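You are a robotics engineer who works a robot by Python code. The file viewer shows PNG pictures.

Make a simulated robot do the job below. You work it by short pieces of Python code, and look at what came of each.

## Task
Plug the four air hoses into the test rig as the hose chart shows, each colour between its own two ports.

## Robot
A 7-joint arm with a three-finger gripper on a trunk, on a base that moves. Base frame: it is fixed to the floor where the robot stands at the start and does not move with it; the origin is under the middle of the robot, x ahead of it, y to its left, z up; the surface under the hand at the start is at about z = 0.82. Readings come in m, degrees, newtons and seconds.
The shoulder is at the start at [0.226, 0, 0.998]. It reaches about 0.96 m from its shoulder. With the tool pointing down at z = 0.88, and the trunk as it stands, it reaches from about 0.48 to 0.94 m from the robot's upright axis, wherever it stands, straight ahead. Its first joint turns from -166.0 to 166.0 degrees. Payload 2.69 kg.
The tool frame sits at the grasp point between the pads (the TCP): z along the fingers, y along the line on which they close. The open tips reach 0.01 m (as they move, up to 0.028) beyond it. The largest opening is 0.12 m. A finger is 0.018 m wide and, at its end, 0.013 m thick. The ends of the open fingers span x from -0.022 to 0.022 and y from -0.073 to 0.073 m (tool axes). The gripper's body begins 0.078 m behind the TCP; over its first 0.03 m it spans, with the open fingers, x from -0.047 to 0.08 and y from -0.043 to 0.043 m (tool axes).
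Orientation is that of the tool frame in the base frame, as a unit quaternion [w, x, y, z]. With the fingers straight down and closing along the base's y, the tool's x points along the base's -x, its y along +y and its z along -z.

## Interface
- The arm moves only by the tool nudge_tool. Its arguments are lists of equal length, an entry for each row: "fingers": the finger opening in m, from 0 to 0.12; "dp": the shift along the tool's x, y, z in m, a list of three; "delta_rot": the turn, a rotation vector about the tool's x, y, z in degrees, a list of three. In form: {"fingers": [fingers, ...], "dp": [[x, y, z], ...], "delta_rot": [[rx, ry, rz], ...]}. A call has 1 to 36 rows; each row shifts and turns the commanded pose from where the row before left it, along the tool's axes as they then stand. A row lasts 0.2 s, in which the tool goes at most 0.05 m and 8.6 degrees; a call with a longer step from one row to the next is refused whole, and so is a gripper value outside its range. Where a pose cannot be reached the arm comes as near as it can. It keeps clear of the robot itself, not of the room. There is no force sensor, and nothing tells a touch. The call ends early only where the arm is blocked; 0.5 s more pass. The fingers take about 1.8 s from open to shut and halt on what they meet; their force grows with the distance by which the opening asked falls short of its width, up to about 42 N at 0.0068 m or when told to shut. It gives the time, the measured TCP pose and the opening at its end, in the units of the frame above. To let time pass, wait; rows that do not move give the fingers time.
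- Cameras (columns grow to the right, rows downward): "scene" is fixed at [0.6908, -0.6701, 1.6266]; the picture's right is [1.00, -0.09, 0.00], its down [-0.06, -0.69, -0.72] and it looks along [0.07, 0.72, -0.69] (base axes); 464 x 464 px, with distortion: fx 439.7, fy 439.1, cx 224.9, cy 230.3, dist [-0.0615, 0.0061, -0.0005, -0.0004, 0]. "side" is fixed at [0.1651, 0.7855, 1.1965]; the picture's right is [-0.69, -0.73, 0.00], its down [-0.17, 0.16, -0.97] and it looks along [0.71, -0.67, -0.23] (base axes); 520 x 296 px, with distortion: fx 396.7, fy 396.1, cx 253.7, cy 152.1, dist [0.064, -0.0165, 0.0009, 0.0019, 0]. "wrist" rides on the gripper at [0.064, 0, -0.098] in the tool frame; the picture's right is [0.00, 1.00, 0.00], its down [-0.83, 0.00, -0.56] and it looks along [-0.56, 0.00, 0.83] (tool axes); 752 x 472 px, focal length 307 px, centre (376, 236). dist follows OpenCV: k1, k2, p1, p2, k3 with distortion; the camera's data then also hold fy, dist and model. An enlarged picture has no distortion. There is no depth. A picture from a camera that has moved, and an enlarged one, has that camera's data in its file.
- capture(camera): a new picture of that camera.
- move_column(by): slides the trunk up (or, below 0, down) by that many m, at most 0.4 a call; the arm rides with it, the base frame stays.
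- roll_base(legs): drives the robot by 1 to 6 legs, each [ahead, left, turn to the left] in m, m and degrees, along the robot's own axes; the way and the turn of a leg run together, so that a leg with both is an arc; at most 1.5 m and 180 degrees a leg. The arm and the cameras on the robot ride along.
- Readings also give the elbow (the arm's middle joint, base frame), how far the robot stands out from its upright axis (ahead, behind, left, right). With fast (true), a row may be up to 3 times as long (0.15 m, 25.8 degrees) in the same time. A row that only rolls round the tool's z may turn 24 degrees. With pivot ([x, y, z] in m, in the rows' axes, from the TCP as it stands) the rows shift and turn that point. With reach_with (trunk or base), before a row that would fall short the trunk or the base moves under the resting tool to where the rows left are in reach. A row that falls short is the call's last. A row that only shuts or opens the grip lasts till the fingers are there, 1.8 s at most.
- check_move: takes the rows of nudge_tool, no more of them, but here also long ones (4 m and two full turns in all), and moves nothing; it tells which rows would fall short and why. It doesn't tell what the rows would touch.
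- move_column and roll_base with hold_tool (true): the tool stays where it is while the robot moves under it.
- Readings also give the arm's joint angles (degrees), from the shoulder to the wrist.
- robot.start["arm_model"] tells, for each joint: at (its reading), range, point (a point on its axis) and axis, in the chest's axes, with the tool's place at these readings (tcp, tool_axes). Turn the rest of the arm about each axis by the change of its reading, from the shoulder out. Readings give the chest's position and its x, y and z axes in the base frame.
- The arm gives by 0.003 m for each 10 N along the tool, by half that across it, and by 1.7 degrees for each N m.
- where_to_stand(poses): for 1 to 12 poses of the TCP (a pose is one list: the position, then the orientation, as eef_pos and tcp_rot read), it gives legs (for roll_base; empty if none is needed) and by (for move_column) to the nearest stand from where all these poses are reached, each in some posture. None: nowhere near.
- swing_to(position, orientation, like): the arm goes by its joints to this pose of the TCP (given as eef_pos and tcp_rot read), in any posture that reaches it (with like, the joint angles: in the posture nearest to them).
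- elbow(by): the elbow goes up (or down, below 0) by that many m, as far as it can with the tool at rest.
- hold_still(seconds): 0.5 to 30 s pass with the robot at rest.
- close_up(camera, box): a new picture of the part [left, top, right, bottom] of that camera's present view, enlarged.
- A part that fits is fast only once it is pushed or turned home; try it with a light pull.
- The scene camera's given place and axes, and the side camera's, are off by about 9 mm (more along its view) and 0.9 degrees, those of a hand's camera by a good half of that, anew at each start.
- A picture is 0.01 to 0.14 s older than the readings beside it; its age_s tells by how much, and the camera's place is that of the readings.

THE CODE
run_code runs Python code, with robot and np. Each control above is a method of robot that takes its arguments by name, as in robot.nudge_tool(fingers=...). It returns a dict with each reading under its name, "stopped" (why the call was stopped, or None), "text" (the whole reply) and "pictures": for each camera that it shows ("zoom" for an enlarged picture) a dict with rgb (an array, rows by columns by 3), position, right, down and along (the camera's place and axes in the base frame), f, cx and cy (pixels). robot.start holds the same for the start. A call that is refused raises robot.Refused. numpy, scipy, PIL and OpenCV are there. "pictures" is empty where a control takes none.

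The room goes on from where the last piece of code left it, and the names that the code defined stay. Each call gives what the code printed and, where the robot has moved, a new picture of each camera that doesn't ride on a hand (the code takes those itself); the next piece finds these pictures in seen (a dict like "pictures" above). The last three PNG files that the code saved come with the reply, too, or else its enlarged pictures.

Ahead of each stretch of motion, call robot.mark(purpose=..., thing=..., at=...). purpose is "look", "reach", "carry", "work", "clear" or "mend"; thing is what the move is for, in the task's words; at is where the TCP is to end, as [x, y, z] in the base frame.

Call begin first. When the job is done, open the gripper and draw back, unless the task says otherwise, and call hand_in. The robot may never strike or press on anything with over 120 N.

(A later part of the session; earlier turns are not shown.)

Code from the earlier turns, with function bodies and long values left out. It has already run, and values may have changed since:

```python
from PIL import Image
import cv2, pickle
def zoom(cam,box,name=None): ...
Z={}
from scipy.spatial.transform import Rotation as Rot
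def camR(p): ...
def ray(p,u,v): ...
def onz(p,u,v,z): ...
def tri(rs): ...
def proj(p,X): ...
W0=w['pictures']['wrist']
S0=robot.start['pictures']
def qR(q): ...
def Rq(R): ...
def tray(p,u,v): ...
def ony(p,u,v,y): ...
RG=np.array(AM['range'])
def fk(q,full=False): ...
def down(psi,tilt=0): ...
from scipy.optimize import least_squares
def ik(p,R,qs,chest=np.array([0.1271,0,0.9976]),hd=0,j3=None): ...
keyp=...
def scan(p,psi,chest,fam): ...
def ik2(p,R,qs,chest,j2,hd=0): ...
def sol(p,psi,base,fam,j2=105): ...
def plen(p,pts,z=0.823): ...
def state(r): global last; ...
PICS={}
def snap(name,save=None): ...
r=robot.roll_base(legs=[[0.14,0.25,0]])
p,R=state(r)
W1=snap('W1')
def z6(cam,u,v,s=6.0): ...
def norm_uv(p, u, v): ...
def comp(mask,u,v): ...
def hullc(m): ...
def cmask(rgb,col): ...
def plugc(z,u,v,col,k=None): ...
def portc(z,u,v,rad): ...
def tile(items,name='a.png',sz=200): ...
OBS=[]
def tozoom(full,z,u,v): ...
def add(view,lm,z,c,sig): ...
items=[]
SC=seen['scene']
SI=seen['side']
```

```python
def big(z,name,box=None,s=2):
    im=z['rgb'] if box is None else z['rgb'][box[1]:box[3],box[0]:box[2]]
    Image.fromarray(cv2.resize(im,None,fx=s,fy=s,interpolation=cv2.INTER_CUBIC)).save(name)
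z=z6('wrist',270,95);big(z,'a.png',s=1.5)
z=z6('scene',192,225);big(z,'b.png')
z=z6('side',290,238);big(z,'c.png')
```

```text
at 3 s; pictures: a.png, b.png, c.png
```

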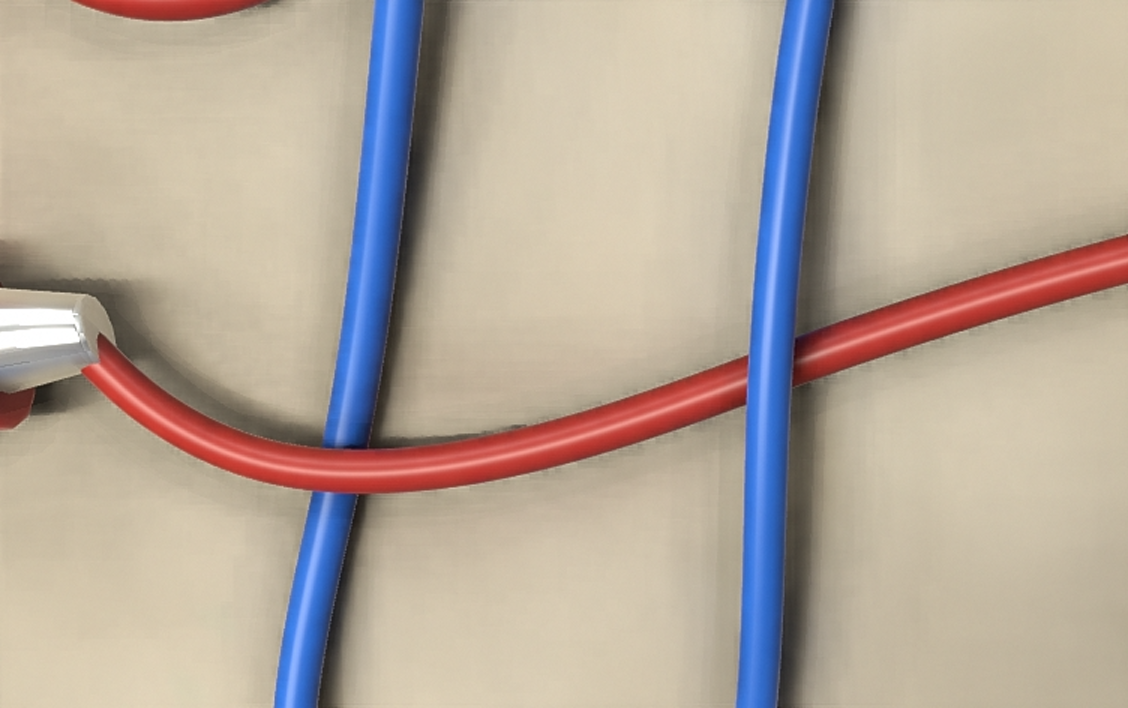

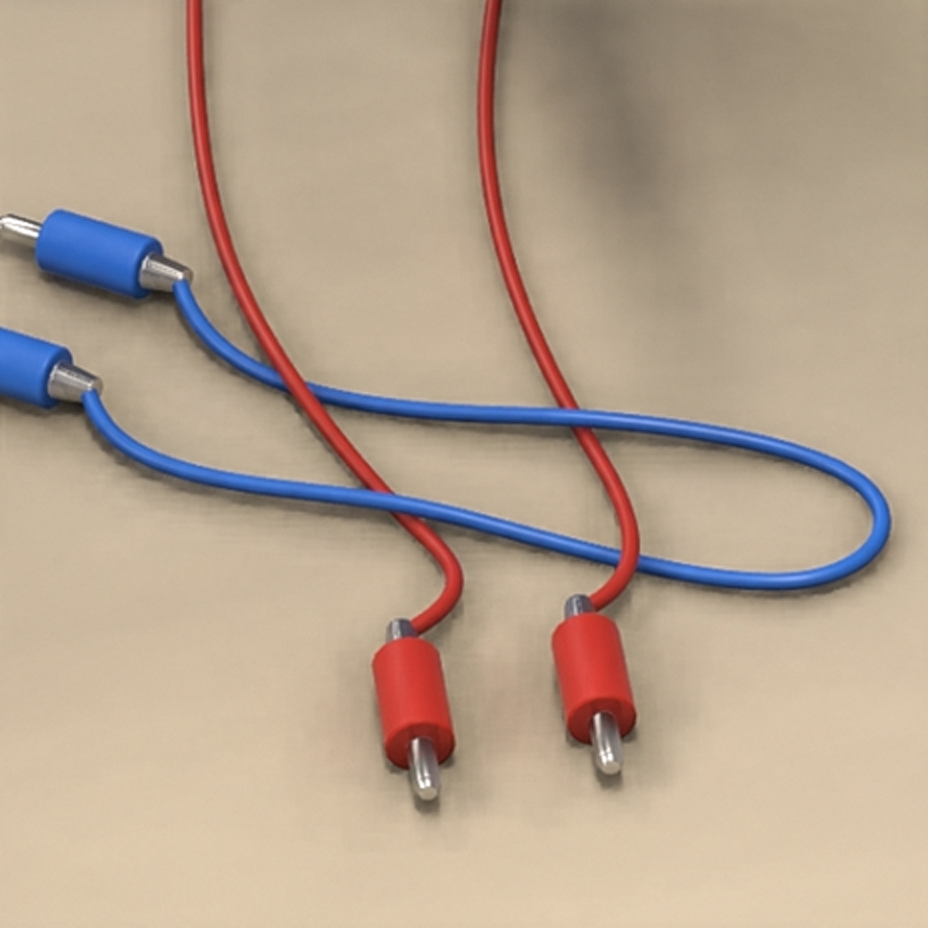

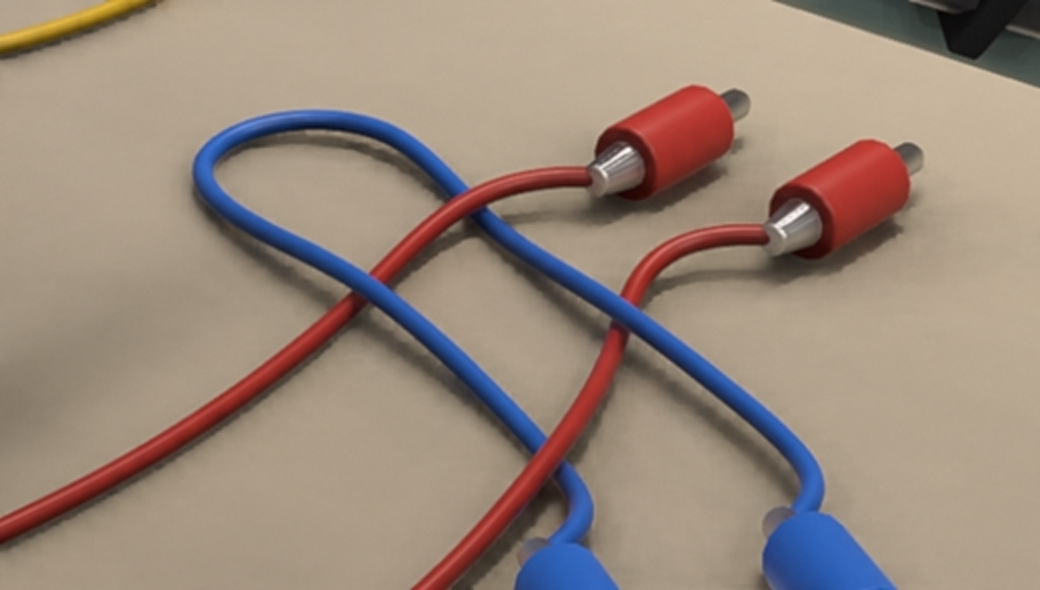

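```python
def cmask(rgb,col,kt=400):
    r,g,b=[cv2.GaussianBlur(rgb[...,i].astype(np.float32),(0,0),0.8) for i in range(3)]
    if col=='r': return (r-g)>0.36*r
    if col=='y': return ((g-b)>0.38*g)&(r>60)
    if col=='b': return (b-r)>0.25*b
    if col=='k': return ((r+g+b)<kt)&((r-b)<0.2*r+3)
OBS=[o for o in OBS if o[1][0] not in 'rybk' and not(o[0]=='W0' and o[1]=='A')]
items=[]
for lm,(u,v) in {'r1':(166,39),'r2':(188,95),'y1':(32,199),'y2':(47,232)}.items():
    z=z6('wrist',u,v);c,h=plugc(z,*tozoom(W1,z,u,v),lm[0],7);items.append((z,c,h));add('W1',lm,z,c,0.0012)
for lm,zk,(u,v) in [('r1','w_red',(300,138)),('r2','w_red',(285,326)),('y1','w_yel',(264,173)),('y2','w_yel',(260,302)),('b1','w_blue',(265,180)),('b2','w_blue',(400,290))]:
    c,h=plugc(Z[zk],u,v,lm[0],7);items.append((Z[zk],c,h));add('W0',lm,Z[zk],c,0.0012)
for lm,(u,v) in {'r1':(188,244),'r2':(203,242),'y1':(250,297),'y2':(268,298),'b1':(154,217),'b2':(162,208),'k1':(207,345),'k2':(196,359)}.items():
    z=z6('scene',u,v);z2=dict(z);z2['rgb']=z['rgb'].copy();cc=tozoom(SC,z,u,v)
    if lm[0]=='r':
        cv2.rectangle(z2['rgb'],(0,0),(464,int(cc[1])-34),(200,180,150),-1)
    c,h=plugc(z2,*cc,lm[0],5);items.append((z,c,h));add('scene',lm,z,c,0.0008)
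for lm,(u,v) in {'r1':(317,230),'r2':(302,225),'b1':(317,262),'b2':(296,265)}.items():
    z=z6('side',u,v);c,h=plugc(z,*tozoom(SI,z,u,v),lm[0],5 if lm[0]=='r' else 19);items.append((z,c,h));add('side',lm,z,c,0.001 if lm[0]=='r' else 0.002)
tile(items,'a.png')
```

```text
at 3 s; pictures: a.png
```

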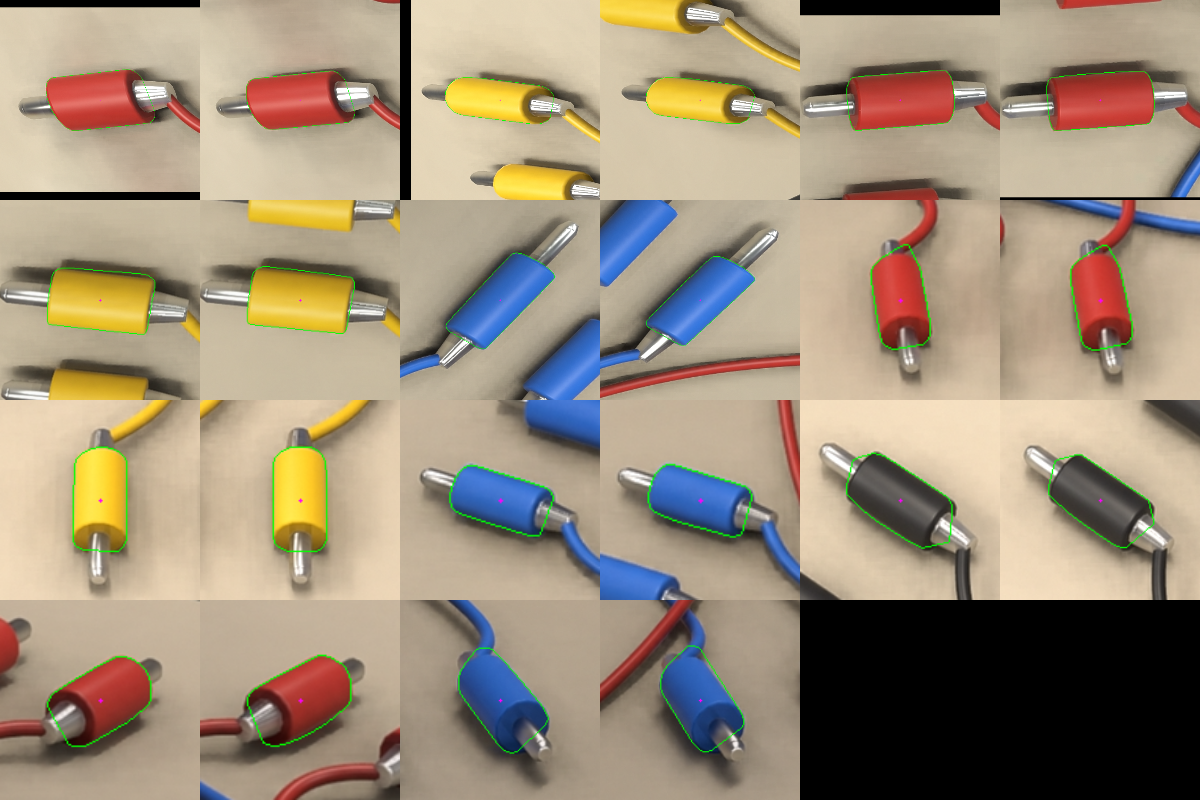

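```python
PICS['W0']=W0
VIEW={'scene':(np.array(SC['position']),camR(SC)),'side':(np.array(SI['position']),camR(SI))}
for k in ['W0','W1']: VIEW[k]=(np.array(PICS[k]['position']),camR(PICS[k]))
PORTS=['AIR','P','A','B','C','OPEN','SHUT','VAC']
LM={}
EXTRA=[]
def bundle(verbose=True):
    global SOL
    views=[v for v in VIEW if any(o[0]==v for o in OBS)];lms=sorted({o[1] for o in OBS})
    for l in lms:
        if l not in LM:
            rs=[(VIEW[o[0]][0],VIEW[o[0]][1]@np.array([o[2],o[3],1.])) for o in OBS if o[1]==l];rs=[(o,d/np.linalg.norm(d)) for o,d in rs]
            LM[l]=tri(rs)[0] if len(rs)>1 else rs[0][0]+rs[0][1]*(0.828-rs[0][0][2])/rs[0][1][2]
    vi={v:8+6*i for i,v in enumerate(views)};n0=8+6*len(views);li={l:n0+3*i for i,l in enumerate(lms)}
    x0=np.zeros(n0+3*len(lms));x0[6]=0.828;x0[7]=0.865
    for l in lms: x0[li[l]:li[l]+3]=LM[l]
    def cams(x):
        out={}
        for v in views:
            p,R=VIEW[v];d=x[vi[v]:vi[v]+6]
            if v in('scene','side'): out[v]=(p+R@d[:3],R@Rot.from_rotvec(d[3:]).as_matrix())
            else:
                R2=Rot.from_rotvec(d[3:]).as_matrix()@R
                out[v]=(p+d[:3]+R2@x[:3],R2@Rot.from_rotvec(x[3:6]).as_matrix())
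        return out
    def f(x):
        C=cams(x);r=[]
        for v,l,a,b,s in OBS:
            c=C[v][1].T@(x[li[l]:li[l]+3]-C[v][0]);r+=[(c[0]/c[2]-a)/s,(c[1]/c[2]-b)/s]
        r+=list(x[:3]/0.003)+list(x[3:6]/0.0055)
        for v in views:
            d=x[vi[v]:vi[v]+6]
            if v in('scene','side'): r+=list(d[:3]/[0.005,0.005,0.009])+list(d[3:]/0.009)
            else: r+=list(d[:3]/0.0007)+list(d[3:]/0.002)
        for l in lms:
            if l in PORTS: r.append((x[li[l]+2]-x[7])/0.0005)
            elif l[0] in 'rybk': r.append((x[li[l]+2]-x[6])/0.0002)
        r.append((x[6]-0.828)/0.01)
        for e in EXTRA: r+=list(e(x,C,li))
        return np.array(r)
    s=least_squares(f,x0,x_scale=0.001,loss='soft_l1',f_scale=2.0);x=s.x
    cov=np.linalg.inv(s.jac.T@s.jac);sd=np.sqrt(np.diag(cov))
    for l in lms: LM[l]=x[li[l]:li[l]+3].copy()
    SOL=dict(x=x,C=cams(x),mount=x[:6].copy(),zp=x[6],zport=x[7],dv={v:x[vi[v]:vi[v]+6] for v in views})
    if verbose:
        print('cost',round(2*s.cost,1),'n',2*len(OBS),'mount mm',x[:3]*1e3,'+-',sd[:3]*1e3,'deg',np.degrees(x[3:6]),'+-',np.degrees(sd[3:6]),'zp %.4f+-%.4f zport %.4f'%(x[6],sd[6],x[7]))
        for v in views: print('  ',v,np.round(SOL['dv'][v][:3]*1e3,1),np.round(np.degrees(SOL['dv'][v][3:]),2))
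        for l in lms: print('  ',l,LM[l],np.round(sd[li[l]:li[l]+3]*1e3,1))
        rr=s.fun[:2*len(OBS)].reshape(-1,2)
        print('  worst',[(OBS[i][0],OBS[i][1],np.round(rr[i],1).tolist()) for i in np.argsort(-np.abs(rr).max(1))[:4]])
bundle()
Pm=np.array([LM[k] for k in PORTS]);c=Pm.mean(0);U,S_,Vt=np.linalg.svd(Pm[:,:2]-c[:2]);nv=Vt[1]*np.sign(Vt[1][0])
print('normal',np.degrees(np.arctan2(nv[1],nv[0])),(Pm[:,:2]-c[:2])@nv,(Pm[:,:2]-c[:2])@Vt[0])
```

```text
cost 11.2 n 88 mount mm [ 2.3248  3.549  -0.1502] +- [2.8221 2.9246 2.5633] deg [ 0.1493 -0.0508  0.1237] +- [0.2046 0.1404 0.162 ] zp 0.8249+-0.0029 zport 0.8675
   scene [-5.   4.9 -3. ] [ 0.01 -0.3   0.16]
   side [3.5 1.7 2.8] [0.06 0.53 0.01]
   W0 [ 0.4 -0.1 -0.1] [-0.05 -0.   -0.02]
   W1 [-0.3  0.3  0.2] [0.05 0.02 0.01]
   A [0.9009 0.1508 0.8675] [3.4 3.1 3. ]
   AIR [0.8404 0.5116 0.8674] [3.7 3.4 3. ]
   B [0.9083 0.1064 0.8675] [3.4 3.1 3. ]
   C [0.9158 0.0618 0.8676] [3.4 3.1 3. ]
   OPEN [ 0.9486 -0.133   0.8676] [3.6 3.4 3. ]
   P [0.8908 0.2102 0.8676] [3.4 3.1 3. ]
   SHUT [ 0.958  -0.1883  0.8676] [3.7 3.5 3. ]
   VAC [ 0.9834 -0.3388  0.8675] [3.9 3.8 3. ]
   b1 [0.5668 0.2299 0.8249] [3.1 2.9 2.9]
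   b2 [0.5871 0.2658 0.8249] [3.1 3.  2.9]
   k1 [ 0.689  -0.185   0.8249] [3.3 3.3 2.9]
   k2 [ 0.6623 -0.2148  0.8249] [3.3 3.4 2.9]
   r1 [0.6561 0.113  0.8249] [3.1 2.9 2.9]
   r2 [0.6945 0.1167 0.8249] [3.1 2.9 2.9]
   y1 [ 0.7912 -0.0708  0.8249] [3.3 3.1 2.9]
   y2 [ 0.8304 -0.0769  0.8249] [3.4 3.1 2.9]
  worst [('W0', 'P', [-0.1, -0.7]), ('side', 'b1', [0.6, 0.2]), ('side', 'b2', [0.6, 0.5]), ('side', 'r1', [-0.6, -0.1])]
normal 9.551213170037915 [ 0.0001 -0.0001 -0.     -0.0001 -0.0001 -0.      0.      0.0001] [-0.4705 -0.1649 -0.1047 -0.0596 -0.0144  0.1831  0.2392  0.3918]
at 3 s; pictures: none, as the robot has not moved
```

```python
from scipy.interpolate import PchipInterpolator, CubicSpline
PSI=9.55;NV=np.array([np.cos(np.radians(PSI)),np.sin(np.radians(PSI)),0]);LV=np.array([-NV[1],NV[0],0]);UP=np.array([0,0,1.])
def fixcam(p,view=None):
    q=dict(p)
    if view is not None: pos,R=SOL['C'][view]
    else:
        R0_=camR(p);pos=p['position']+R0_@SOL['mount'][:3];R=R0_@Rot.from_rotvec(SOL['mount'][3:]).as_matrix()
    q['position']=pos;q['right'],q['down'],q['along']=R[:,0],R[:,1],R[:,2];return q
def dirv(psi): return np.array([np.cos(np.radians(psi)),np.sin(np.radians(psi)),0])
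zk=fixcam(Z['sc_k'],'scene')
for a_,b_ in [((68.5,82.5),(121,116)),((33,122),(86,158))]:
    A_,B_=onz(zk,*a_,SOL['zp']),onz(zk,*b_,SOL['zp']);print(A_,B_,np.linalg.norm(A_-B_),np.degrees(np.arctan2(*(A_-B_)[[1,0]])))
CMD=dict(p=np.array([0.7112,0.2689,1.0001]),psi=0.2,tilt=0.0,g=0.12)
def plan(wps,vmax=0.045,wmax=8.3,ramp=2.0,minrows=1):
    # wps: list of (p,psi,g[,tilt]); smooth path from the commanded pose, eased at both ends
    K=[np.r_[CMD['p'],CMD['psi'],CMD['g'],CMD['tilt']]]+[np.r_[w_[0],w_[1],w_[2],w_[3] if len(w_)>3 else CMD['tilt']] for w_ in wps];K=np.array(K,float)
    def cost(D): return np.maximum(np.linalg.norm(D[:,:3],axis=1)/vmax,np.hypot(D[:,3],D[:,5])/wmax)
    s=np.r_[0,np.cumsum(np.maximum(cost(np.diff(K,axis=0)),1e-3))]
    F=PchipInterpolator(s,K);ss=np.linspace(0,s[-1],800);Q=F(ss);c=np.r_[0,np.cumsum(cost(np.diff(Q,axis=0))+1e-9)];L=c[-1]
    n=max(minrows,int(np.ceil(L+ramp)) if L>ramp else int(np.ceil(2*np.sqrt(L*ramp))),1)
    t=(np.arange(n)+0.5);v=np.minimum(1,np.minimum(t,n-t)/ramp);u=np.cumsum(v)/v.sum()*L
    return K[0],F(np.interp(u,c,ss))
def rows_of(k0,Q):
    p=k0[:3];R=down(k0[3],k0[5]);dp=[];dr=[];fg=[]
    for q in Q:
        R2=down(q[3],q[5]);dp.append((R.T@(q[:3]-p)).tolist());dr.append(np.degrees(Rot.from_matrix(R.T@R2).as_rotvec()).tolist());fg.append(float(np.clip(q[4],0,0.12)));p=q[:3];R=R2
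    return dict(fingers=fg,dp=dp,delta_rot=dr)
def go(wps,dry=False,g=None,**kw):
    k0,Q=plan(wps,**kw)
    if g is not None: Q[:,4]=g
    rows=rows_of(k0,Q)
    if dry:
        print(len(Q),'rows',robot.check_move(**rows)['text']);return Q
    r=robot.nudge_tool(**rows)
    CMD.update(p=Q[-1,:3].copy(),psi=Q[-1,3],g=Q[-1,4],tilt=Q[-1,5])
    p,R=state(r);print('   rows',len(Q),'meas-cmd mm',(p-CMD['p'])*1e3)
    if r['stopped']: print(r['text'])
    return r
psi=143.0
g1=LM['k1']-dirv(psi)*0.008
wp=[(np.array([0.70,-0.10,0.96]),psi*0.85,0.03),(np.r_[g1[:2],0.895],psi,0.03)]
Q=go(wp,dry=True);print(Q)
```

```text
[ 0.6702 -0.1678  0.8249] [ 0.7065 -0.1988  0.8249] 0.04781017177327662 139.45064804645756
[ 0.6434 -0.1978  0.8249] [ 0.6797 -0.2294  0.8249] 0.04809185763657553 138.90857574163917
20 rows every row is in reach
[[  0.7112   0.2647   1.0001   2.192    0.1173   0.    ]
 [  0.7111   0.2518   1.       8.1679   0.1093   0.    ]
 [  0.7109   0.2333   0.9995  16.1357   0.0993   0.    ]
 [  0.7106   0.2136   0.9988  24.1036   0.0898   0.    ]
 [  0.7102   0.1927   0.9978  32.0714   0.0809   0.    ]
 [  0.7096   0.1708   0.9964  40.0393   0.0726   0.    ]
 [  0.709    0.1478   0.9947  48.0071   0.065    0.    ]
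 [  0.7082   0.1238   0.9926  55.975    0.0581   0.    ]
 [  0.7074   0.099    0.9902  63.9428   0.0519   0.    ]
 [  0.7066   0.0733   0.9874  71.9107   0.0464   0.    ]
 [  0.7056   0.047    0.9841  79.8786   0.0417   0.    ]
 [  0.7046   0.0199   0.9805  87.8464   0.0377   0.    ]
 [  0.7036  -0.0077   0.9764  95.8143   0.0345   0.    ]
 [  0.7025  -0.0358   0.9718 103.7821   0.0322   0.    ]
 [  0.7014  -0.0644   0.9668 111.75     0.0307   0.    ]
 [  0.7003  -0.0933   0.9613 119.7178   0.03     0.    ]
 [  0.6989  -0.1238   0.9491 127.6857   0.03     0.    ]
 [  0.6972  -0.157    0.9229 135.4952   0.03     0.    ]
 [  0.6959  -0.1815   0.9018 141.0855   0.03     0.    ]
 [  0.6954  -0.1898   0.895  143.       0.03     0.    ]]
at 3 s; pictures: scene, side
```

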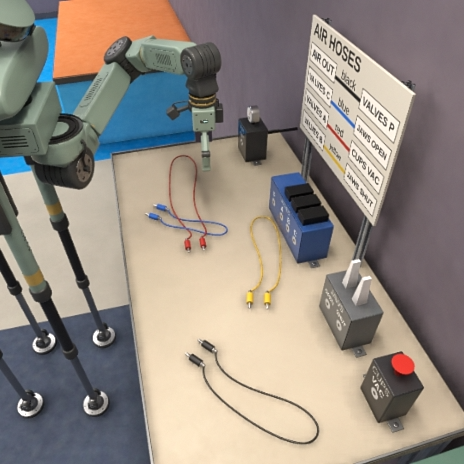

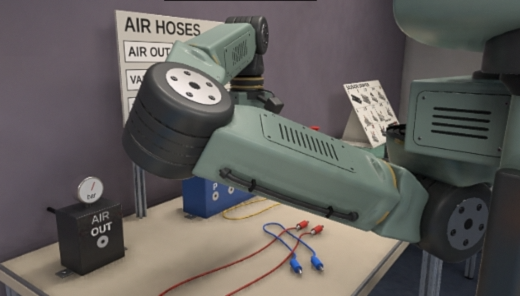

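```python
psi=139.3
g1=LM['k1']-dirv(psi)*0.008
robot.mark(purpose='reach',thing='black hose, first plug',at=[g1[0],g1[1],0.847])
r=go([(np.array([0.70,-0.10,0.96]),psi*0.85,0.028),(np.r_[g1[:2],0.89],psi,0.028)],g=0.028)
print(r['tcp_rot'])
W2=snap('W2')
print(qR(r['tcp_rot']).T@(W2['position']-r['eef_pos']));print(down(psi).T@camR(W2))
```

```text
t 6.9 pos [ 0.6935 -0.1914  0.8888] psi 139.29 z-axis [-0.0075  0.0028 -1.    ] gap 0.0282 q [7.8, 109.3, 91.2, 88.0, 70.3, 89.6, -54.8] elbow [0.6957, 0.1717, 1.114] base [0.1379, 0.2525, 0.1] chest [0.2649, 0.2507, 0.9973] stopped None
   rows 19 meas-cmd mm [-1.5956 -1.1566 -1.2   ]
[0.0, 0.938, -0.348, -0.004]
[ 0.0638 -0.0006 -0.0997]
[[ 0.0058 -0.8289 -0.5593]
 [ 1.      0.0035  0.0052]
 [-0.0024 -0.5593  0.8289]]
at 7 s; pictures: scene, side, w.png
```

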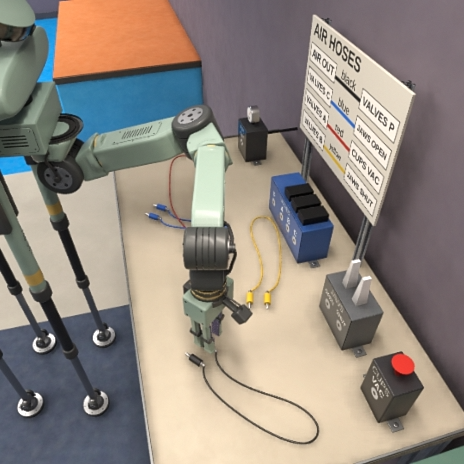

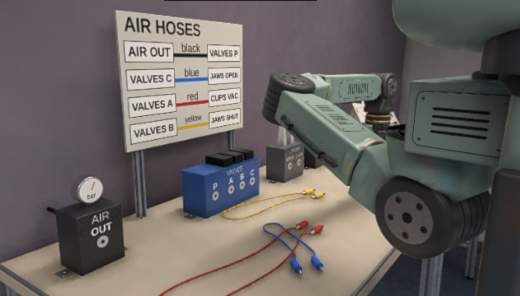

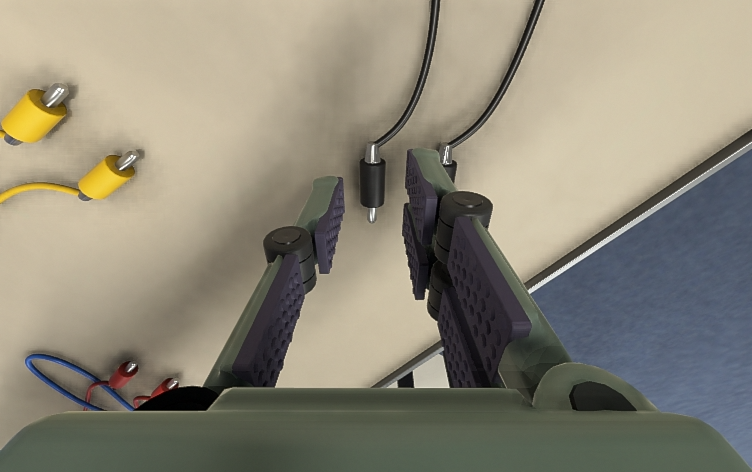

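```python
VIEW['W2']=(np.array(W2['position']),camR(W2))
items=[]
for lm,(u,v) in {'y2':(35,115),'y1':(106,177),'r2':(123,376),'k1':(372,182)}.items():
    z=z6('wrist',u,v,6 if lm!='y2' else 5);cc=tozoom(W2,z,u,v);c,h=plugc(z,*cc,lm[0],9 if lm!='k1' else 45);items.append((z,c,h));Z['W2'+lm]=z
tile(items,'a.png',300)
big(Z['W2k1'],'b.png',s=1.5)
Z['W2f']=zoom('wrist',[290,135,470,310]);big(Z['W2f'],'c.png',s=2,box=[100,0,650,472])
print({a:Z['W2f'][a] for a in('f','cx','cy')},{a:Z['W2k1'][a] for a in('f','cx','cy')})
```

```text
{'f': 827.2, 'cx': 365.2, 'cy': 272.4} {'f': 1839.2, 'cx': 400.0, 'cy': 559.8}
at 7 s; pictures: a.png, b.png, c.png
```

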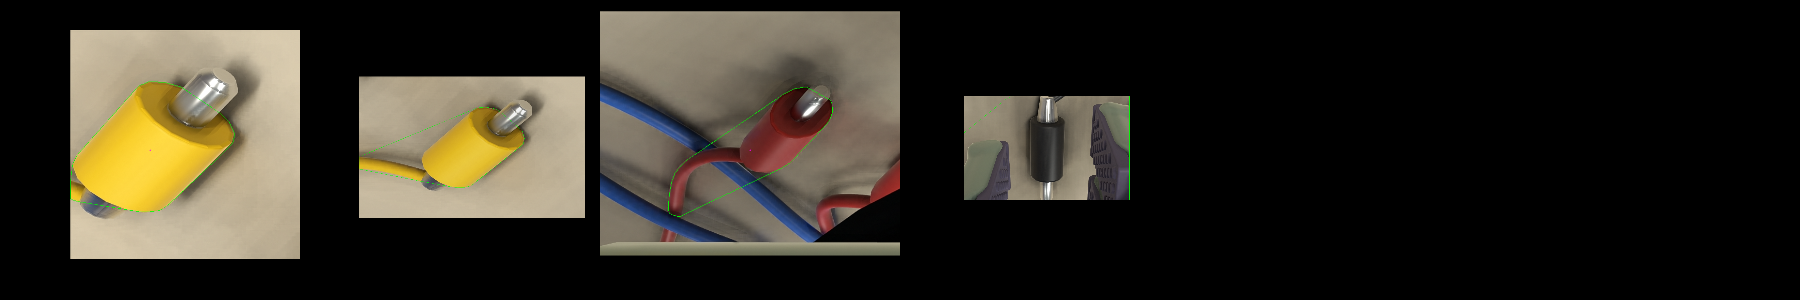

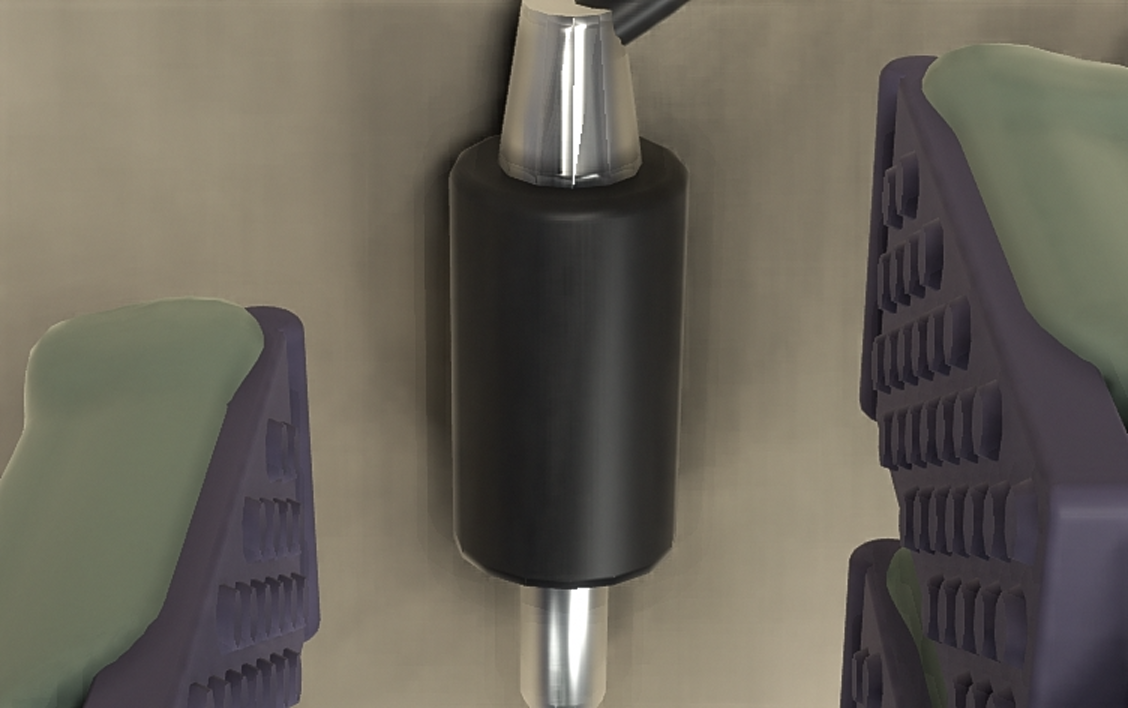

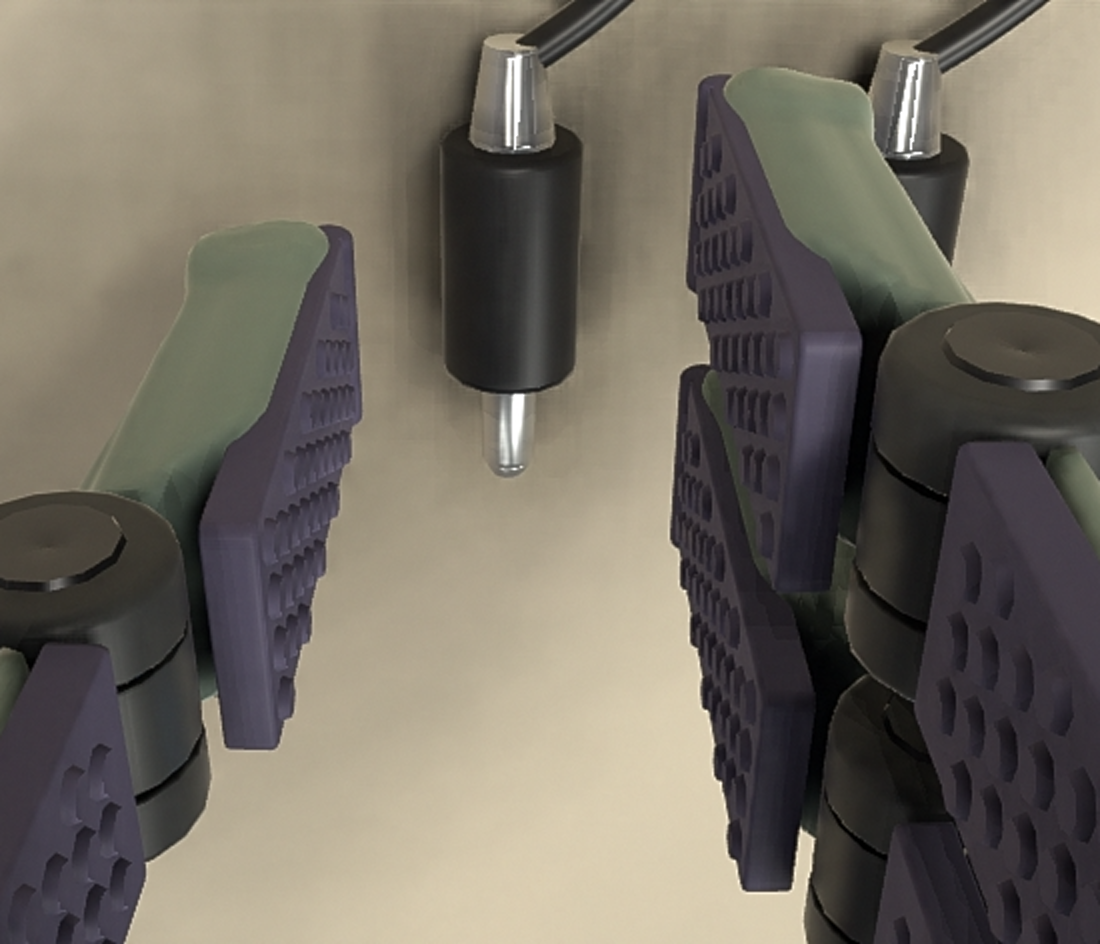

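```python
from scipy.ndimage import map_coordinates
from scipy.spatial import ConvexHull
DIM=dict(L=0.027,D=0.015,pin=0.014,pd=0.006,cone=0.009)
def pj(z,X):
    c=(np.atleast_2d(X)-z['position'])@camR(z);return c[:,:2]/c[:,2:]*z['f']+[z['cx'],z['cy']]
def axv(yaw,pit): return np.array([np.cos(pit)*np.cos(yaw),np.cos(pit)*np.sin(yaw),np.sin(pit)])
def ringpts(c,a,prof,n=72):
    e1=np.cross(a,[0,0,1.]);e1/=np.linalg.norm(e1);e2=np.cross(a,e1);t=np.linspace(0,2*np.pi,n,endpoint=False)
    circ=np.outer(np.cos(t),e1)+np.outer(np.sin(t),e2)
    return np.vstack([c+a*s+r*circ for s,r in prof])
def bodyprof(L,D,rc=0.0008):
    R=D/2;k=rc*(1-np.sqrt(.5))
    h=[(L/2,R-rc),(L/2-k,R-k),(L/2-rc,R)];return h+[(-s,r) for s,r in h]
def pinprof(L):
    r=DIM['pd']/2;e=L/2+DIM['pin'];return [(L/2,r),(e-0.002,r),(e,r*0.45)]
def coneprof(L): return [(-L/2,0.0045),(-L/2-DIM['cone'],0.003)]
def hull2(P): return P[ConvexHull(P).vertices]
def samp(H,step):
    out=[];nr=[]
    seg=np.roll(H,-1,0)-H;ln=np.linalg.norm(seg,axis=1);cs=np.r_[0,np.cumsum(ln)]
    s=np.arange(0,cs[-1],step);i=np.searchsorted(cs,s,'right')-1;t=seg[i]/ln[i,None]
    return H[i]+t*(s-cs[i])[:,None],np.c_[t[:,1],-t[:,0]]
def sdist(H,P):
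    seg=np.roll(H,-1,0)-H;n=np.c_[seg[:,1],-seg[:,0]];n/=np.linalg.norm(n,axis=1)[:,None]
    return (np.einsum('pij,ij->pi',P[:,None,:]-H[None],n)).max(1)
def feat(rgb,col):
    f=cv2.GaussianBlur(rgb.astype(np.float32),(0,0),0.9);r,g,b=f[...,0],f[...,1],f[...,2]
    return {'r':r-g,'y':g-b,'b':b-r,'k':-(r+g+b)/3}[col]
def edges(z,F,H,excl,rng,step=3):
    P,N=samp(H,step);ok=np.ones(len(P),bool)
    for E in excl: ok&=sdist(E,P)>3
    h,w_=F.shape;ok&=(P[:,0]>4)&(P[:,0]<w_-4)&(P[:,1]>4)&(P[:,1]<h-4)
    P,N=P[ok],N[ok];t=np.arange(-rng,rng+.01,0.25)
    X=P[:,None]+N[:,None]*t[None,:,None]-0.5
    V=map_coordinates(F,[X[...,1],X[...,0]],order=3,mode='nearest');G=-(V[:,4:]-V[:,:-4]);k=G.argmax(1);st=G.max(1)
    E=P+N*t[2:-2][k][:,None];good=(st>0.25*np.median(st))&(k>0)&(k<G.shape[1]-1)
    return E[good]
def fitplug(zs,col,c,yaw,pit=0.0,free=(0,1,3),rngs=(25,10,4,3),show=None,maskf=None):
    x=np.r_[c,np.radians(yaw),np.radians(pit),DIM['L'],DIM['D']];free=list(free);Fs=[feat(z['rgb'],col) for z in zs]
    sc=np.array([1e-3,1e-3,1e-3,0.05,0.05,1e-3,1e-3])
    def H(z,x,prof=None): return hull2(pj(z,ringpts(x[:3],axv(x[3],x[4]),prof or bodyprof(x[5],x[6]))))
    for rg in rngs:
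        Es=[]
        for z,F in zip(zs,Fs):
            Hb=H(z,x);size=np.sqrt(ConvexHull(Hb).volume)
            E=edges(z,F,Hb,[H(z,x,pinprof(x[5])),H(z,x,coneprof(x[5]))],max(2,rg*min(1,size/200)),step=max(1.5,size/60))
            Es.append(E if maskf is None else E[maskf(z,E)])
        def f(y):
            xx=x.copy();xx[free]+=y*sc[free];return np.concatenate([sdist(H(z,xx),E) for z,E in zip(zs,Es)])
        s=least_squares(f,np.zeros(len(free)),loss='cauchy',f_scale=max(0.7,rg/6),diff_step=None);x[free]+=s.x*sc[free]
    if show:
        ims=[]
        for z,E in zip(zs,Es):
            im=cv2.resize(z['rgb'],None,fx=2,fy=2,interpolation=cv2.INTER_CUBIC)
            for pr,cl in[(None,(0,255,0)),(pinprof(x[5]),(255,0,255)),(coneprof(x[5]),(255,0,255))]: cv2.polylines(im,[np.int32((H(z,x,pr)*2-0.5)*8)],True,cl,1,cv2.LINE_AA,3)
            for e in E: im[int(e[1]*2),int(e[0]*2)]=(255,255,0)
            Pn=np.vstack([H(z,x,pinprof(x[5])),H(z,x,coneprof(x[5])),H(z,x)])*2;m=(Pn.min(0)+Pn.max(0))/2;s_=int((Pn.max(0)-Pn.min(0)).max()*0.6)
            im=cv2.copyMakeBorder(im,s_,s_,s_,s_,cv2.BORDER_CONSTANT);ims.append(cv2.resize(im[int(m[1]):int(m[1])+2*s_,int(m[0]):int(m[0])+2*s_],(560,560)))
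        Image.fromarray(np.hstack(ims)).save(show)
    return x,float(np.median(np.abs(s.fun)))
for lm,zk,yw in [('r1','w_red',-86),('r2','w_red',-86),('y1','w_yel',-95),('y2','w_yel',-95),('b1','w_blue',148),('b2','w_blue',148)]:
    x,e=fitplug([fixcam(Z[zk],'W0')],lm[0],LM[lm],yw,free=(0,1,3,5,6),show={'r1':'a.png','b1':'b.png'}.get(lm));print(lm,x[:3],np.degrees(x[3]),x[5:]*1e3,e)
z=fixcam(Z['W2k1']);c0=onz(z,378,238,SOL['zp'])
x,e=fitplug([z],'k',c0,139.3,free=(0,1,3,5,6),show='c.png');print('k1',x[:3],np.degrees(x[3]),x[5:]*1e3,e)
```

```text
r1 [0.6561 0.1127 0.8249] -84.5927456308289 [26.0534 14.7593] 0.010116684975633117
r2 [0.6946 0.1164 0.8249] -84.83157522549872 [26.1087 14.6924] 0.004513807260908553
y1 [ 0.7915 -0.0707  0.8249] -98.65362365141729 [25.9828 14.6279] 0.016491554251024
y2 [ 0.8307 -0.0767  0.8249] -98.47071024720843 [26.0086 14.6544] 0.01997521288083437
b1 [0.5675 0.2295 0.8249] 150.83362028260728 [26.1766 14.631 ] 0.22428179228754175
b2 [0.5878 0.2655 0.8249] 150.59875865587057 [26.1628 14.631 ] 0.04303884693097615
k1 [ 0.6844 -0.1837  0.8249] 138.4409226639901 [26.2873 14.5017] 0.03725456272869376
at 7 s; pictures: a.png, b.png, c.png
```

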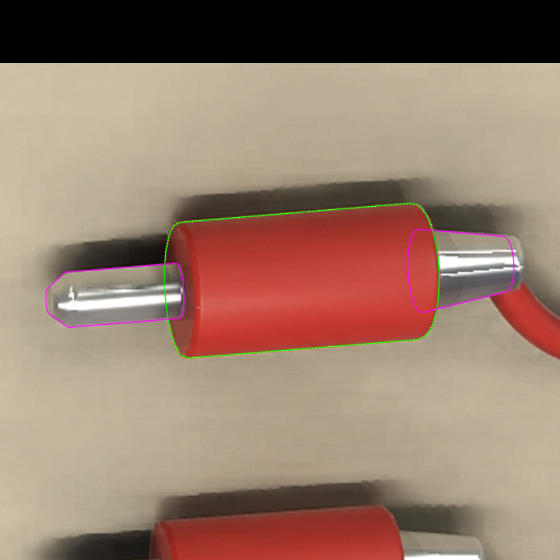

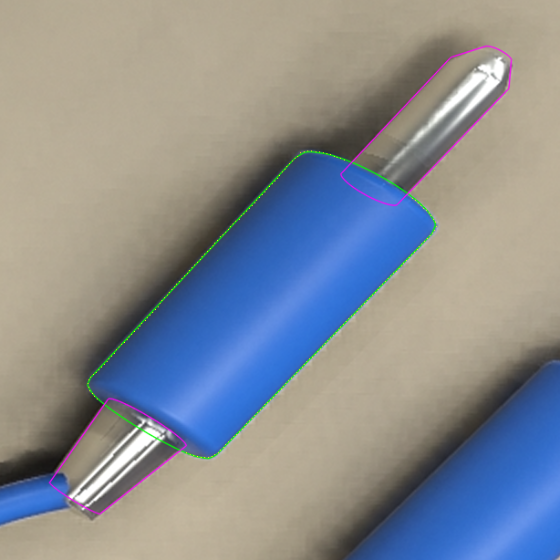

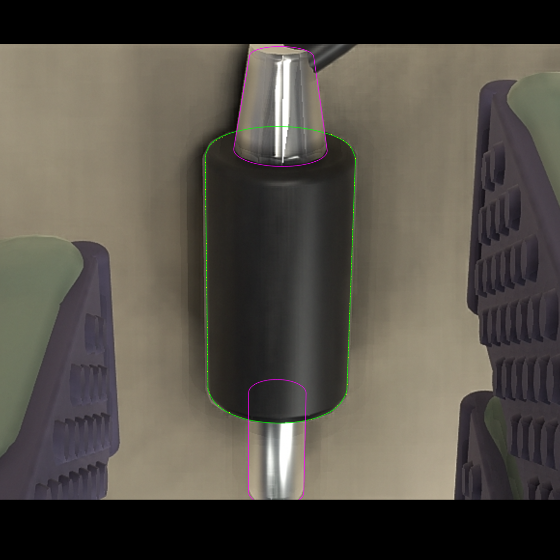

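```python
DIM.update(L=0.0261,D=0.01465,pin=0.0137,pd=0.0058,cone=0.010)
def addX(view,lm,zf,X,sig):
    c=camR(zf).T@(X-zf['position']);OBS.append((view,lm,c[0]/c[2],c[1]/c[2],sig))
YAW={'r1':-84.7,'r2':-84.7,'y1':-98.6,'y2':-98.6,'b1':150.7,'b2':150.7,'k1':138.6,'k2':138.6}
OBS=[o for o in OBS if o[1][0] not in 'rybk' or o[0]=='W1']
for lm,zk in [('r1','w_red'),('r2','w_red'),('y1','w_yel'),('y2','w_yel'),('b1','w_blue'),('b2','w_blue')]:
    zf=fixcam(Z[zk],'W0');x,e=fitplug([zf],lm[0],LM[lm],YAW[lm]);addX('W0',lm,zf,x[:3],0.0005)
for lm in ['y2','y1','r2','k1']:
    zf=fixcam(Z['W2'+lm]);uv={'y2':(35,115),'y1':(106,177),'r2':(123,376),'k1':(372,182)}[lm]
    c0=onz(zf,*tozoom(W2,Z['W2'+lm],*uv),SOL['zp']);x,e=fitplug([zf],lm[0],c0,YAW[lm],show={'y1':'a.png','r2':'b.png'}.get(lm));addX('W2',lm,zf,x[:3],0.0007);print(lm,x[:3]-LM[lm],np.degrees(x[3]))
for lm,(u,v) in {'r1':(188,244),'r2':(203,242),'y1':(250,297),'y2':(268,298),'b1':(154,217),'b2':(162,208),'k2':(196,359)}.items():
    zf=fixcam(z6('scene',u,v),'scene');x,e=fitplug([zf],lm[0],LM[lm],YAW[lm]);addX('scene',lm,zf,x[:3],0.0003);print('sc',lm,x[:3]-LM[lm],np.degrees(x[3]))
zf=fixcam(Z['sc_k'],'scene');x,e=fitplug([zf],'k',LM['k1'],YAW['k1'],show='c.png');addX('scene','k1',zf,x[:3],0.0003);print('sc k1',x[:3]-LM['k1'],np.degrees(x[3]))
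for lm,(u,v) in {'r1':(317,230),'r2':(302,225),'b1':(317,262),'b2':(296,265)}.items():
    zf=fixcam(z6('side',u,v),'side');x,e=fitplug([zf],lm[0],LM[lm],YAW[lm],free=(0,1));addX('side',lm,zf,x[:3],0.0005)
OBS=[(o[0],o[1],o[2],o[3],0.0003) if o[1] in PORTS and o[0] in('scene','side') else o for o in OBS]
bundle()
def uvz(X): return np.array([X@NV-LM['P']@NV,X@LV,X[2]])
sj=fixcam(Z['si_jaw'],'side');sc=fixcam(SC,'scene');sa=fixcam(Z['si_air'],'side')
for nm,rs in {'jaw1':[(sj,181,15),(sc,355,261)],'jaw2':[(sj,214,7),(sc,367,278)],'gauge':[(sa,245,50),(fixcam(W1,'W1'),695,371)],'cup':[(sj,325,34),(sc,403,364)],'valve top':[(fixcam(Z['si_val'],'side'),177,107),(fixcam(Z['sc_y'],'scene'),189,21)],'chart low left':[(fixcam(S0['side'],'side'),127,152),(sc,300,130)],'chart low right':[(fixcam(S0['side'],'side'),243,125),(sc,375,224)],'chart top left':[(fixcam(S0['side'],'side'),116,11),(sc,313,15)]}.items():
    X,e=tri([ray(*a) for a in rs]);print(nm,X,uvz(X),np.round(e,4))
print({k:round(float(LM[k]@LV),4) for k in PORTS})
```

```text
y2 [-0.0056  0.001  -0.    ] -98.66412271718312
y1 [-0.0053  0.0009  0.    ] -98.47110595734556
r2 [-0.0052  0.0006 -0.    ] -84.96732159325808
k1 [-0.0047  0.0013  0.    ] 138.33990641616944
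sc r1 [-0.0007  0.0006  0.    ] -85.35202459107727
sc r2 [0.0001 0.0009 0.    ] -88.92895846531796
sc y1 [ 0.0002 -0.0001  0.    ] -98.75184312994078
sc y2 [0.0002 0.     0.    ] -98.83891145972865
sc b1 [ 0.0001 -0.0001  0.    ] 150.5996107969825
sc b2 [0.0002 0.     0.    ] 150.51427777616294
sc k2 [ 0.0004 -0.0006  0.    ] 138.3729640843166
sc k1 [ 0.0002 -0.0002  0.    ] 138.4042675733385
cost 19.5 n 96 mount mm [ 2.2642  1.2281 -1.7805] +- [0.8708 1.6181 2.1522] deg [ 0.2306 -0.059   0.0759] +- [0.1196 0.1202 0.1455] zp 0.8244+-0.0027 zport 0.8668
   scene [-7.5  7.4 -1.8] [ 0.11 -0.32  0.1 ]
   side [5.3 1.  0.9] [-0.04  0.53 -0.13]
   W0 [ 0.3 -0.   0.1] [-0.05 -0.01 -0.05]
   W1 [-0.2  0.2 -0.1] [0.09 0.04 0.04]
   W2 [ 0.1 -0.   0.1] [ 0.03 -0.01 -0.  ]
   A [0.8979 0.1509 0.8668] [1.  0.9 2.7]
   AIR [0.8371 0.5117 0.8667] [1.7 1.9 2.7]
   B [0.9053 0.1065 0.8669] [1.  0.8 2.7]
   C [0.9129 0.062  0.8669] [1.  0.8 2.7]
   OPEN [ 0.9458 -0.1327  0.8669] [1.1 1.  2.7]
   P [0.8878 0.2103 0.8668] [1.1 1.  2.7]
   SHUT [ 0.9551 -0.1881  0.8669] [1.2 1.1 2.7]
   VAC [ 0.9805 -0.3385  0.8668] [1.5 1.5 2.7]
   b1 [0.5642 0.2297 0.8244] [1.  1.1 2.7]
   b2 [0.5845 0.2657 0.8244] [1.  1.2 2.7]
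   k1 [ 0.6867 -0.1854  0.8244] [0.8 0.9 2.7]
   k2 [ 0.6603 -0.2156  0.8244] [0.9 1.  2.7]
   r1 [0.6529 0.1128 0.8245] [0.7 0.7 2.7]
   r2 [0.6915 0.1165 0.8245] [0.7 0.7 2.7]
   y1 [ 0.7886 -0.0709  0.8244] [0.6 0.6 2.7]
   y2 [ 0.8277 -0.0769  0.8244] [0.7 0.7 2.7]
  worst [('scene', 'r2', [-0.8, 1.8]), ('scene', 'r1', [1.0, 0.9]), ('W0', 'P', [-0.2, -0.8]), ('scene', 'b1', [0.1, -0.6])]
jaw1 [ 0.9795 -0.1315  0.9972] [ 0.0337 -0.2922  0.9972] [0.0005 0.0005]
jaw2 [ 0.9886 -0.1758  0.9973] [ 0.0353 -0.3374  0.9973] [0. 0.]
gauge [0.8632 0.5164 0.9615] [0.0265 0.366  0.9615] [0.0004 0.0004]
cup [ 1.01   -0.3332  0.9568] [ 0.0303 -0.4962  0.9568] [0.0001 0.0001]
valve top [0.8829 0.243  0.9267] [0.0006 0.0931 0.9267] [0.0001 0.0001]
chart low left [0.9845 0.3801 0.9842] [0.1235 0.2115 0.9842] [0.004 0.004]
chart low right [ 1.0535 -0.0319  0.9949] [ 0.1232 -0.2063  0.9949] [0.0007 0.0007]
chart top left [0.982  0.3841 1.2863] [0.1217 0.2159 1.2863] [0.0007 0.0007]
{'AIR': 0.3657, 'P': 0.0601, 'A': -0.0001, 'B': -0.0452, 'C': -0.0904, 'OPEN': -0.2877, 'SHUT': -0.3439, 'VAC': -0.4964}
at 7 s; pictures: a.png, b.png, c.png
```

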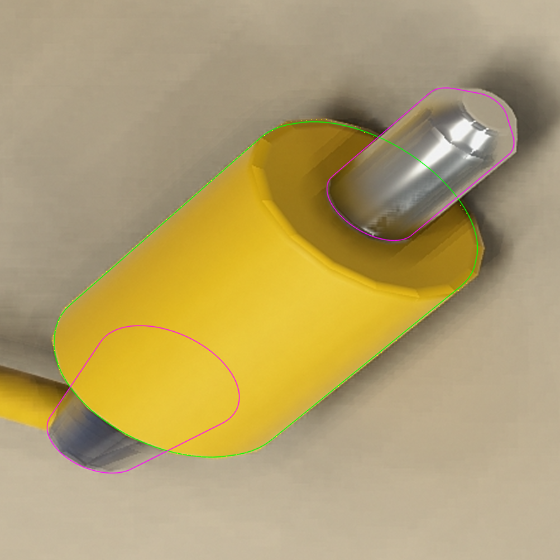

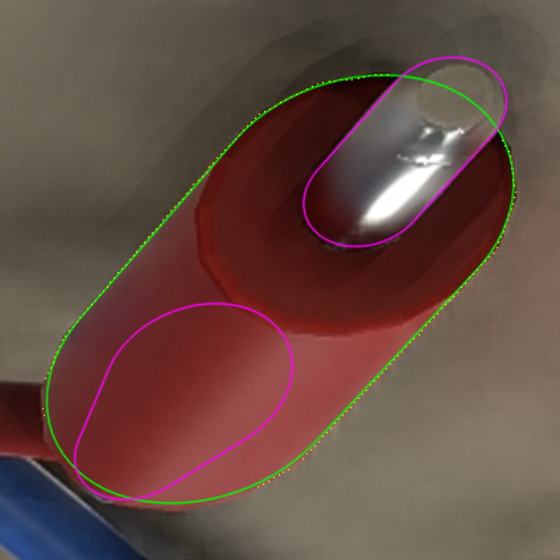

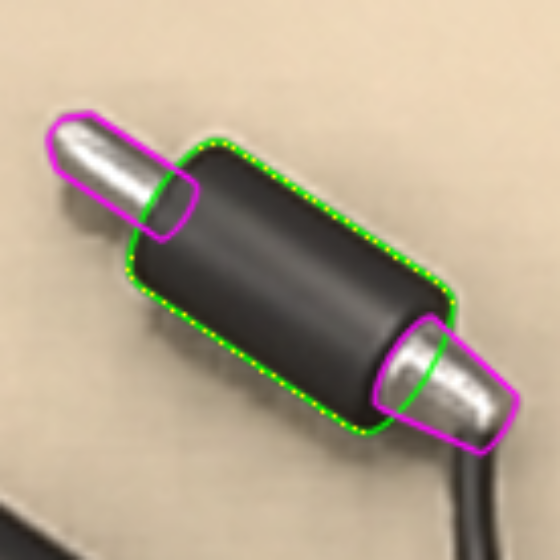

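```python
W0['R']=qR(robot.start['tcp_rot']);W0['tcp']=np.array(robot.start['eef_pos'])
def mountcal():
    global RTC,PTC
    Rg=Rot.from_matrix(np.array([p['R'].T@camR(p) for p in PICS.values()])).mean().as_matrix()
    RTC=Rg@Rot.from_rotvec(SOL['mount'][3:]).as_matrix()
    return Rg,np.mean([p['R'].T@(p['position']-p['tcp']) for p in PICS.values()],0)+Rg@SOL['mount'][:3]
Rg,pt=mountcal();print('bundle mount in tool',pt)
zz=Z['W2k1']
def tdir(z,u,v): d=RTC@np.array([(u-z['cx'])/z['f'],(v-z['cy'])/z['f'],1]);return d/d[2]
dl=tdir(zz,305/1.5,345/1.5);drr=tdir(zz,863.5/1.5,345/1.5);dep=0.0282/(drr[1]-dl[1]);print('depth',dep,'ycam',-(dl[1]+drr[1])/2*dep)
for x_,v in[(0.022,56),(0.009,307),(-0.004,539)]: print('xcam',x_-tdir(zz,390,v/1.5)[0]*dep)
PTC=np.array([0.0638,0.0005,0.028-dep]);print(PTC)
def handpose(zf):
    R=camR(zf)@RTC.T;return zf['position']-R@PTC,R
def eul(R):
    f=-R[:,0];return np.degrees(np.arctan2(f[1],f[0])),np.degrees(np.arcsin(f[2])),np.degrees(np.arcsin(R[2,1]))
zf=fixcam(zz,'W2');hp,hR=handpose(zf);print(hp,eul(hR),last['eef_pos'])
x,e=fitplug([zf],'k',LM['k1'],138.4);print(x,np.degrees(x[3]))
TILT=4.0
def grasp_pose(c,yaw,back=0.0005,clear=0.0012):
    R=down(yaw,TILT);a_=dirv(yaw)
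    rear=R@np.array([0.022,0,0.028]);front=R@np.array([-0.022,0,0.028])
    p=c+a_*(DIM['L']/2-back-front@a_);p[2]=c[2]-DIM['D']/2+clear-rear[2]
    return p
gp=grasp_pose(x[:3],np.degrees(x[3]));print(gp,gp-hp)
```

```text
bundle mount in tool [ 0.0638  0.0013 -0.101 ]
depth 0.12995925391645624 ycam 0.0005655939911352201
xcam 0.06329974796076963
xcam 0.06298849671106907
xcam 0.06298378821083865
[ 0.0638  0.0005 -0.102 ]
[ 0.6931 -0.1923  0.8887] (np.float64(139.3013511725215), np.float64(0.30023144414550956), np.float64(0.09999852126513145)) [0.6935, -0.1914, 0.8888]
[ 0.6868 -0.1853  0.8244  2.4163  0.      0.0261  0.0146] 138.4448339582666
[ 0.6952 -0.1929  0.8478] [ 0.0022 -0.0005 -0.0409]
at 7 s; pictures: none, as the robot has not moved
```

```python
def offs(hp,hR):
    e=eul(hR);return CMD['p']-hp,(CMD['psi']-e[0]+180)%360-180,CMD['tilt']-e[1]
op,oy,ot=offs(hp,hR);print(op,oy,ot)
yw=np.degrees(x[3])
r=go([(gp+op+[0,0,0.015],yw+oy,0.028,TILT+ot),(gp+op,yw+oy,0.028,TILT+ot)],vmax=0.02,ramp=1.5)
W3=snap('W3')
z=z6('wrist',374,212,5);Z['W3k1']=z;big(z,'a.png',s=1.5)
zf=fixcam(z);hp,hR=handpose(zf);print(hp,eul(hR))
x,e=fitplug([zf],'k',LM['k1'],138.4,free=(0,1,2,3),show='b.png');print(x,np.degrees(x[3]),'in tool',hR.T@(x[:3]-hp),'wanted',down(yw,TILT).T@(LM['k1']-gp))
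z=z6('scene',207,342);big(z,'c.png')
```

```text
[0.002  0.0021 0.0013] -0.0013511725214812031 -0.30023144414550956
t 7.9 pos [ 0.6967 -0.1909  0.8518] psi 138.27 z-axis [-0.044   0.036  -0.9984] gap 0.0282 q [9.3, 105.9, 94.0, 86.2, 71.0, 89.2, -52.5] elbow [0.698, 0.1633, 1.0951] base [0.1379, 0.2525, 0.1] chest [0.2646, 0.251, 0.9975] stopped None
   rows 4 meas-cmd mm [-0.5867 -0.1235  2.7066]
[ 0.6948 -0.1926  0.8511] (np.float64(138.1770353807712), np.float64(3.41434194105625), np.float64(0.07364073039847825))
[ 0.6843 -0.1858  0.8251  2.4441  0.      0.0261  0.0146] 140.03876794399437 in tool [-0.0108  0.0019  0.0267] wanted [-0.0097  0.      0.0241]
at 10 s; pictures: scene, side, a.png, b.png, c.png
```

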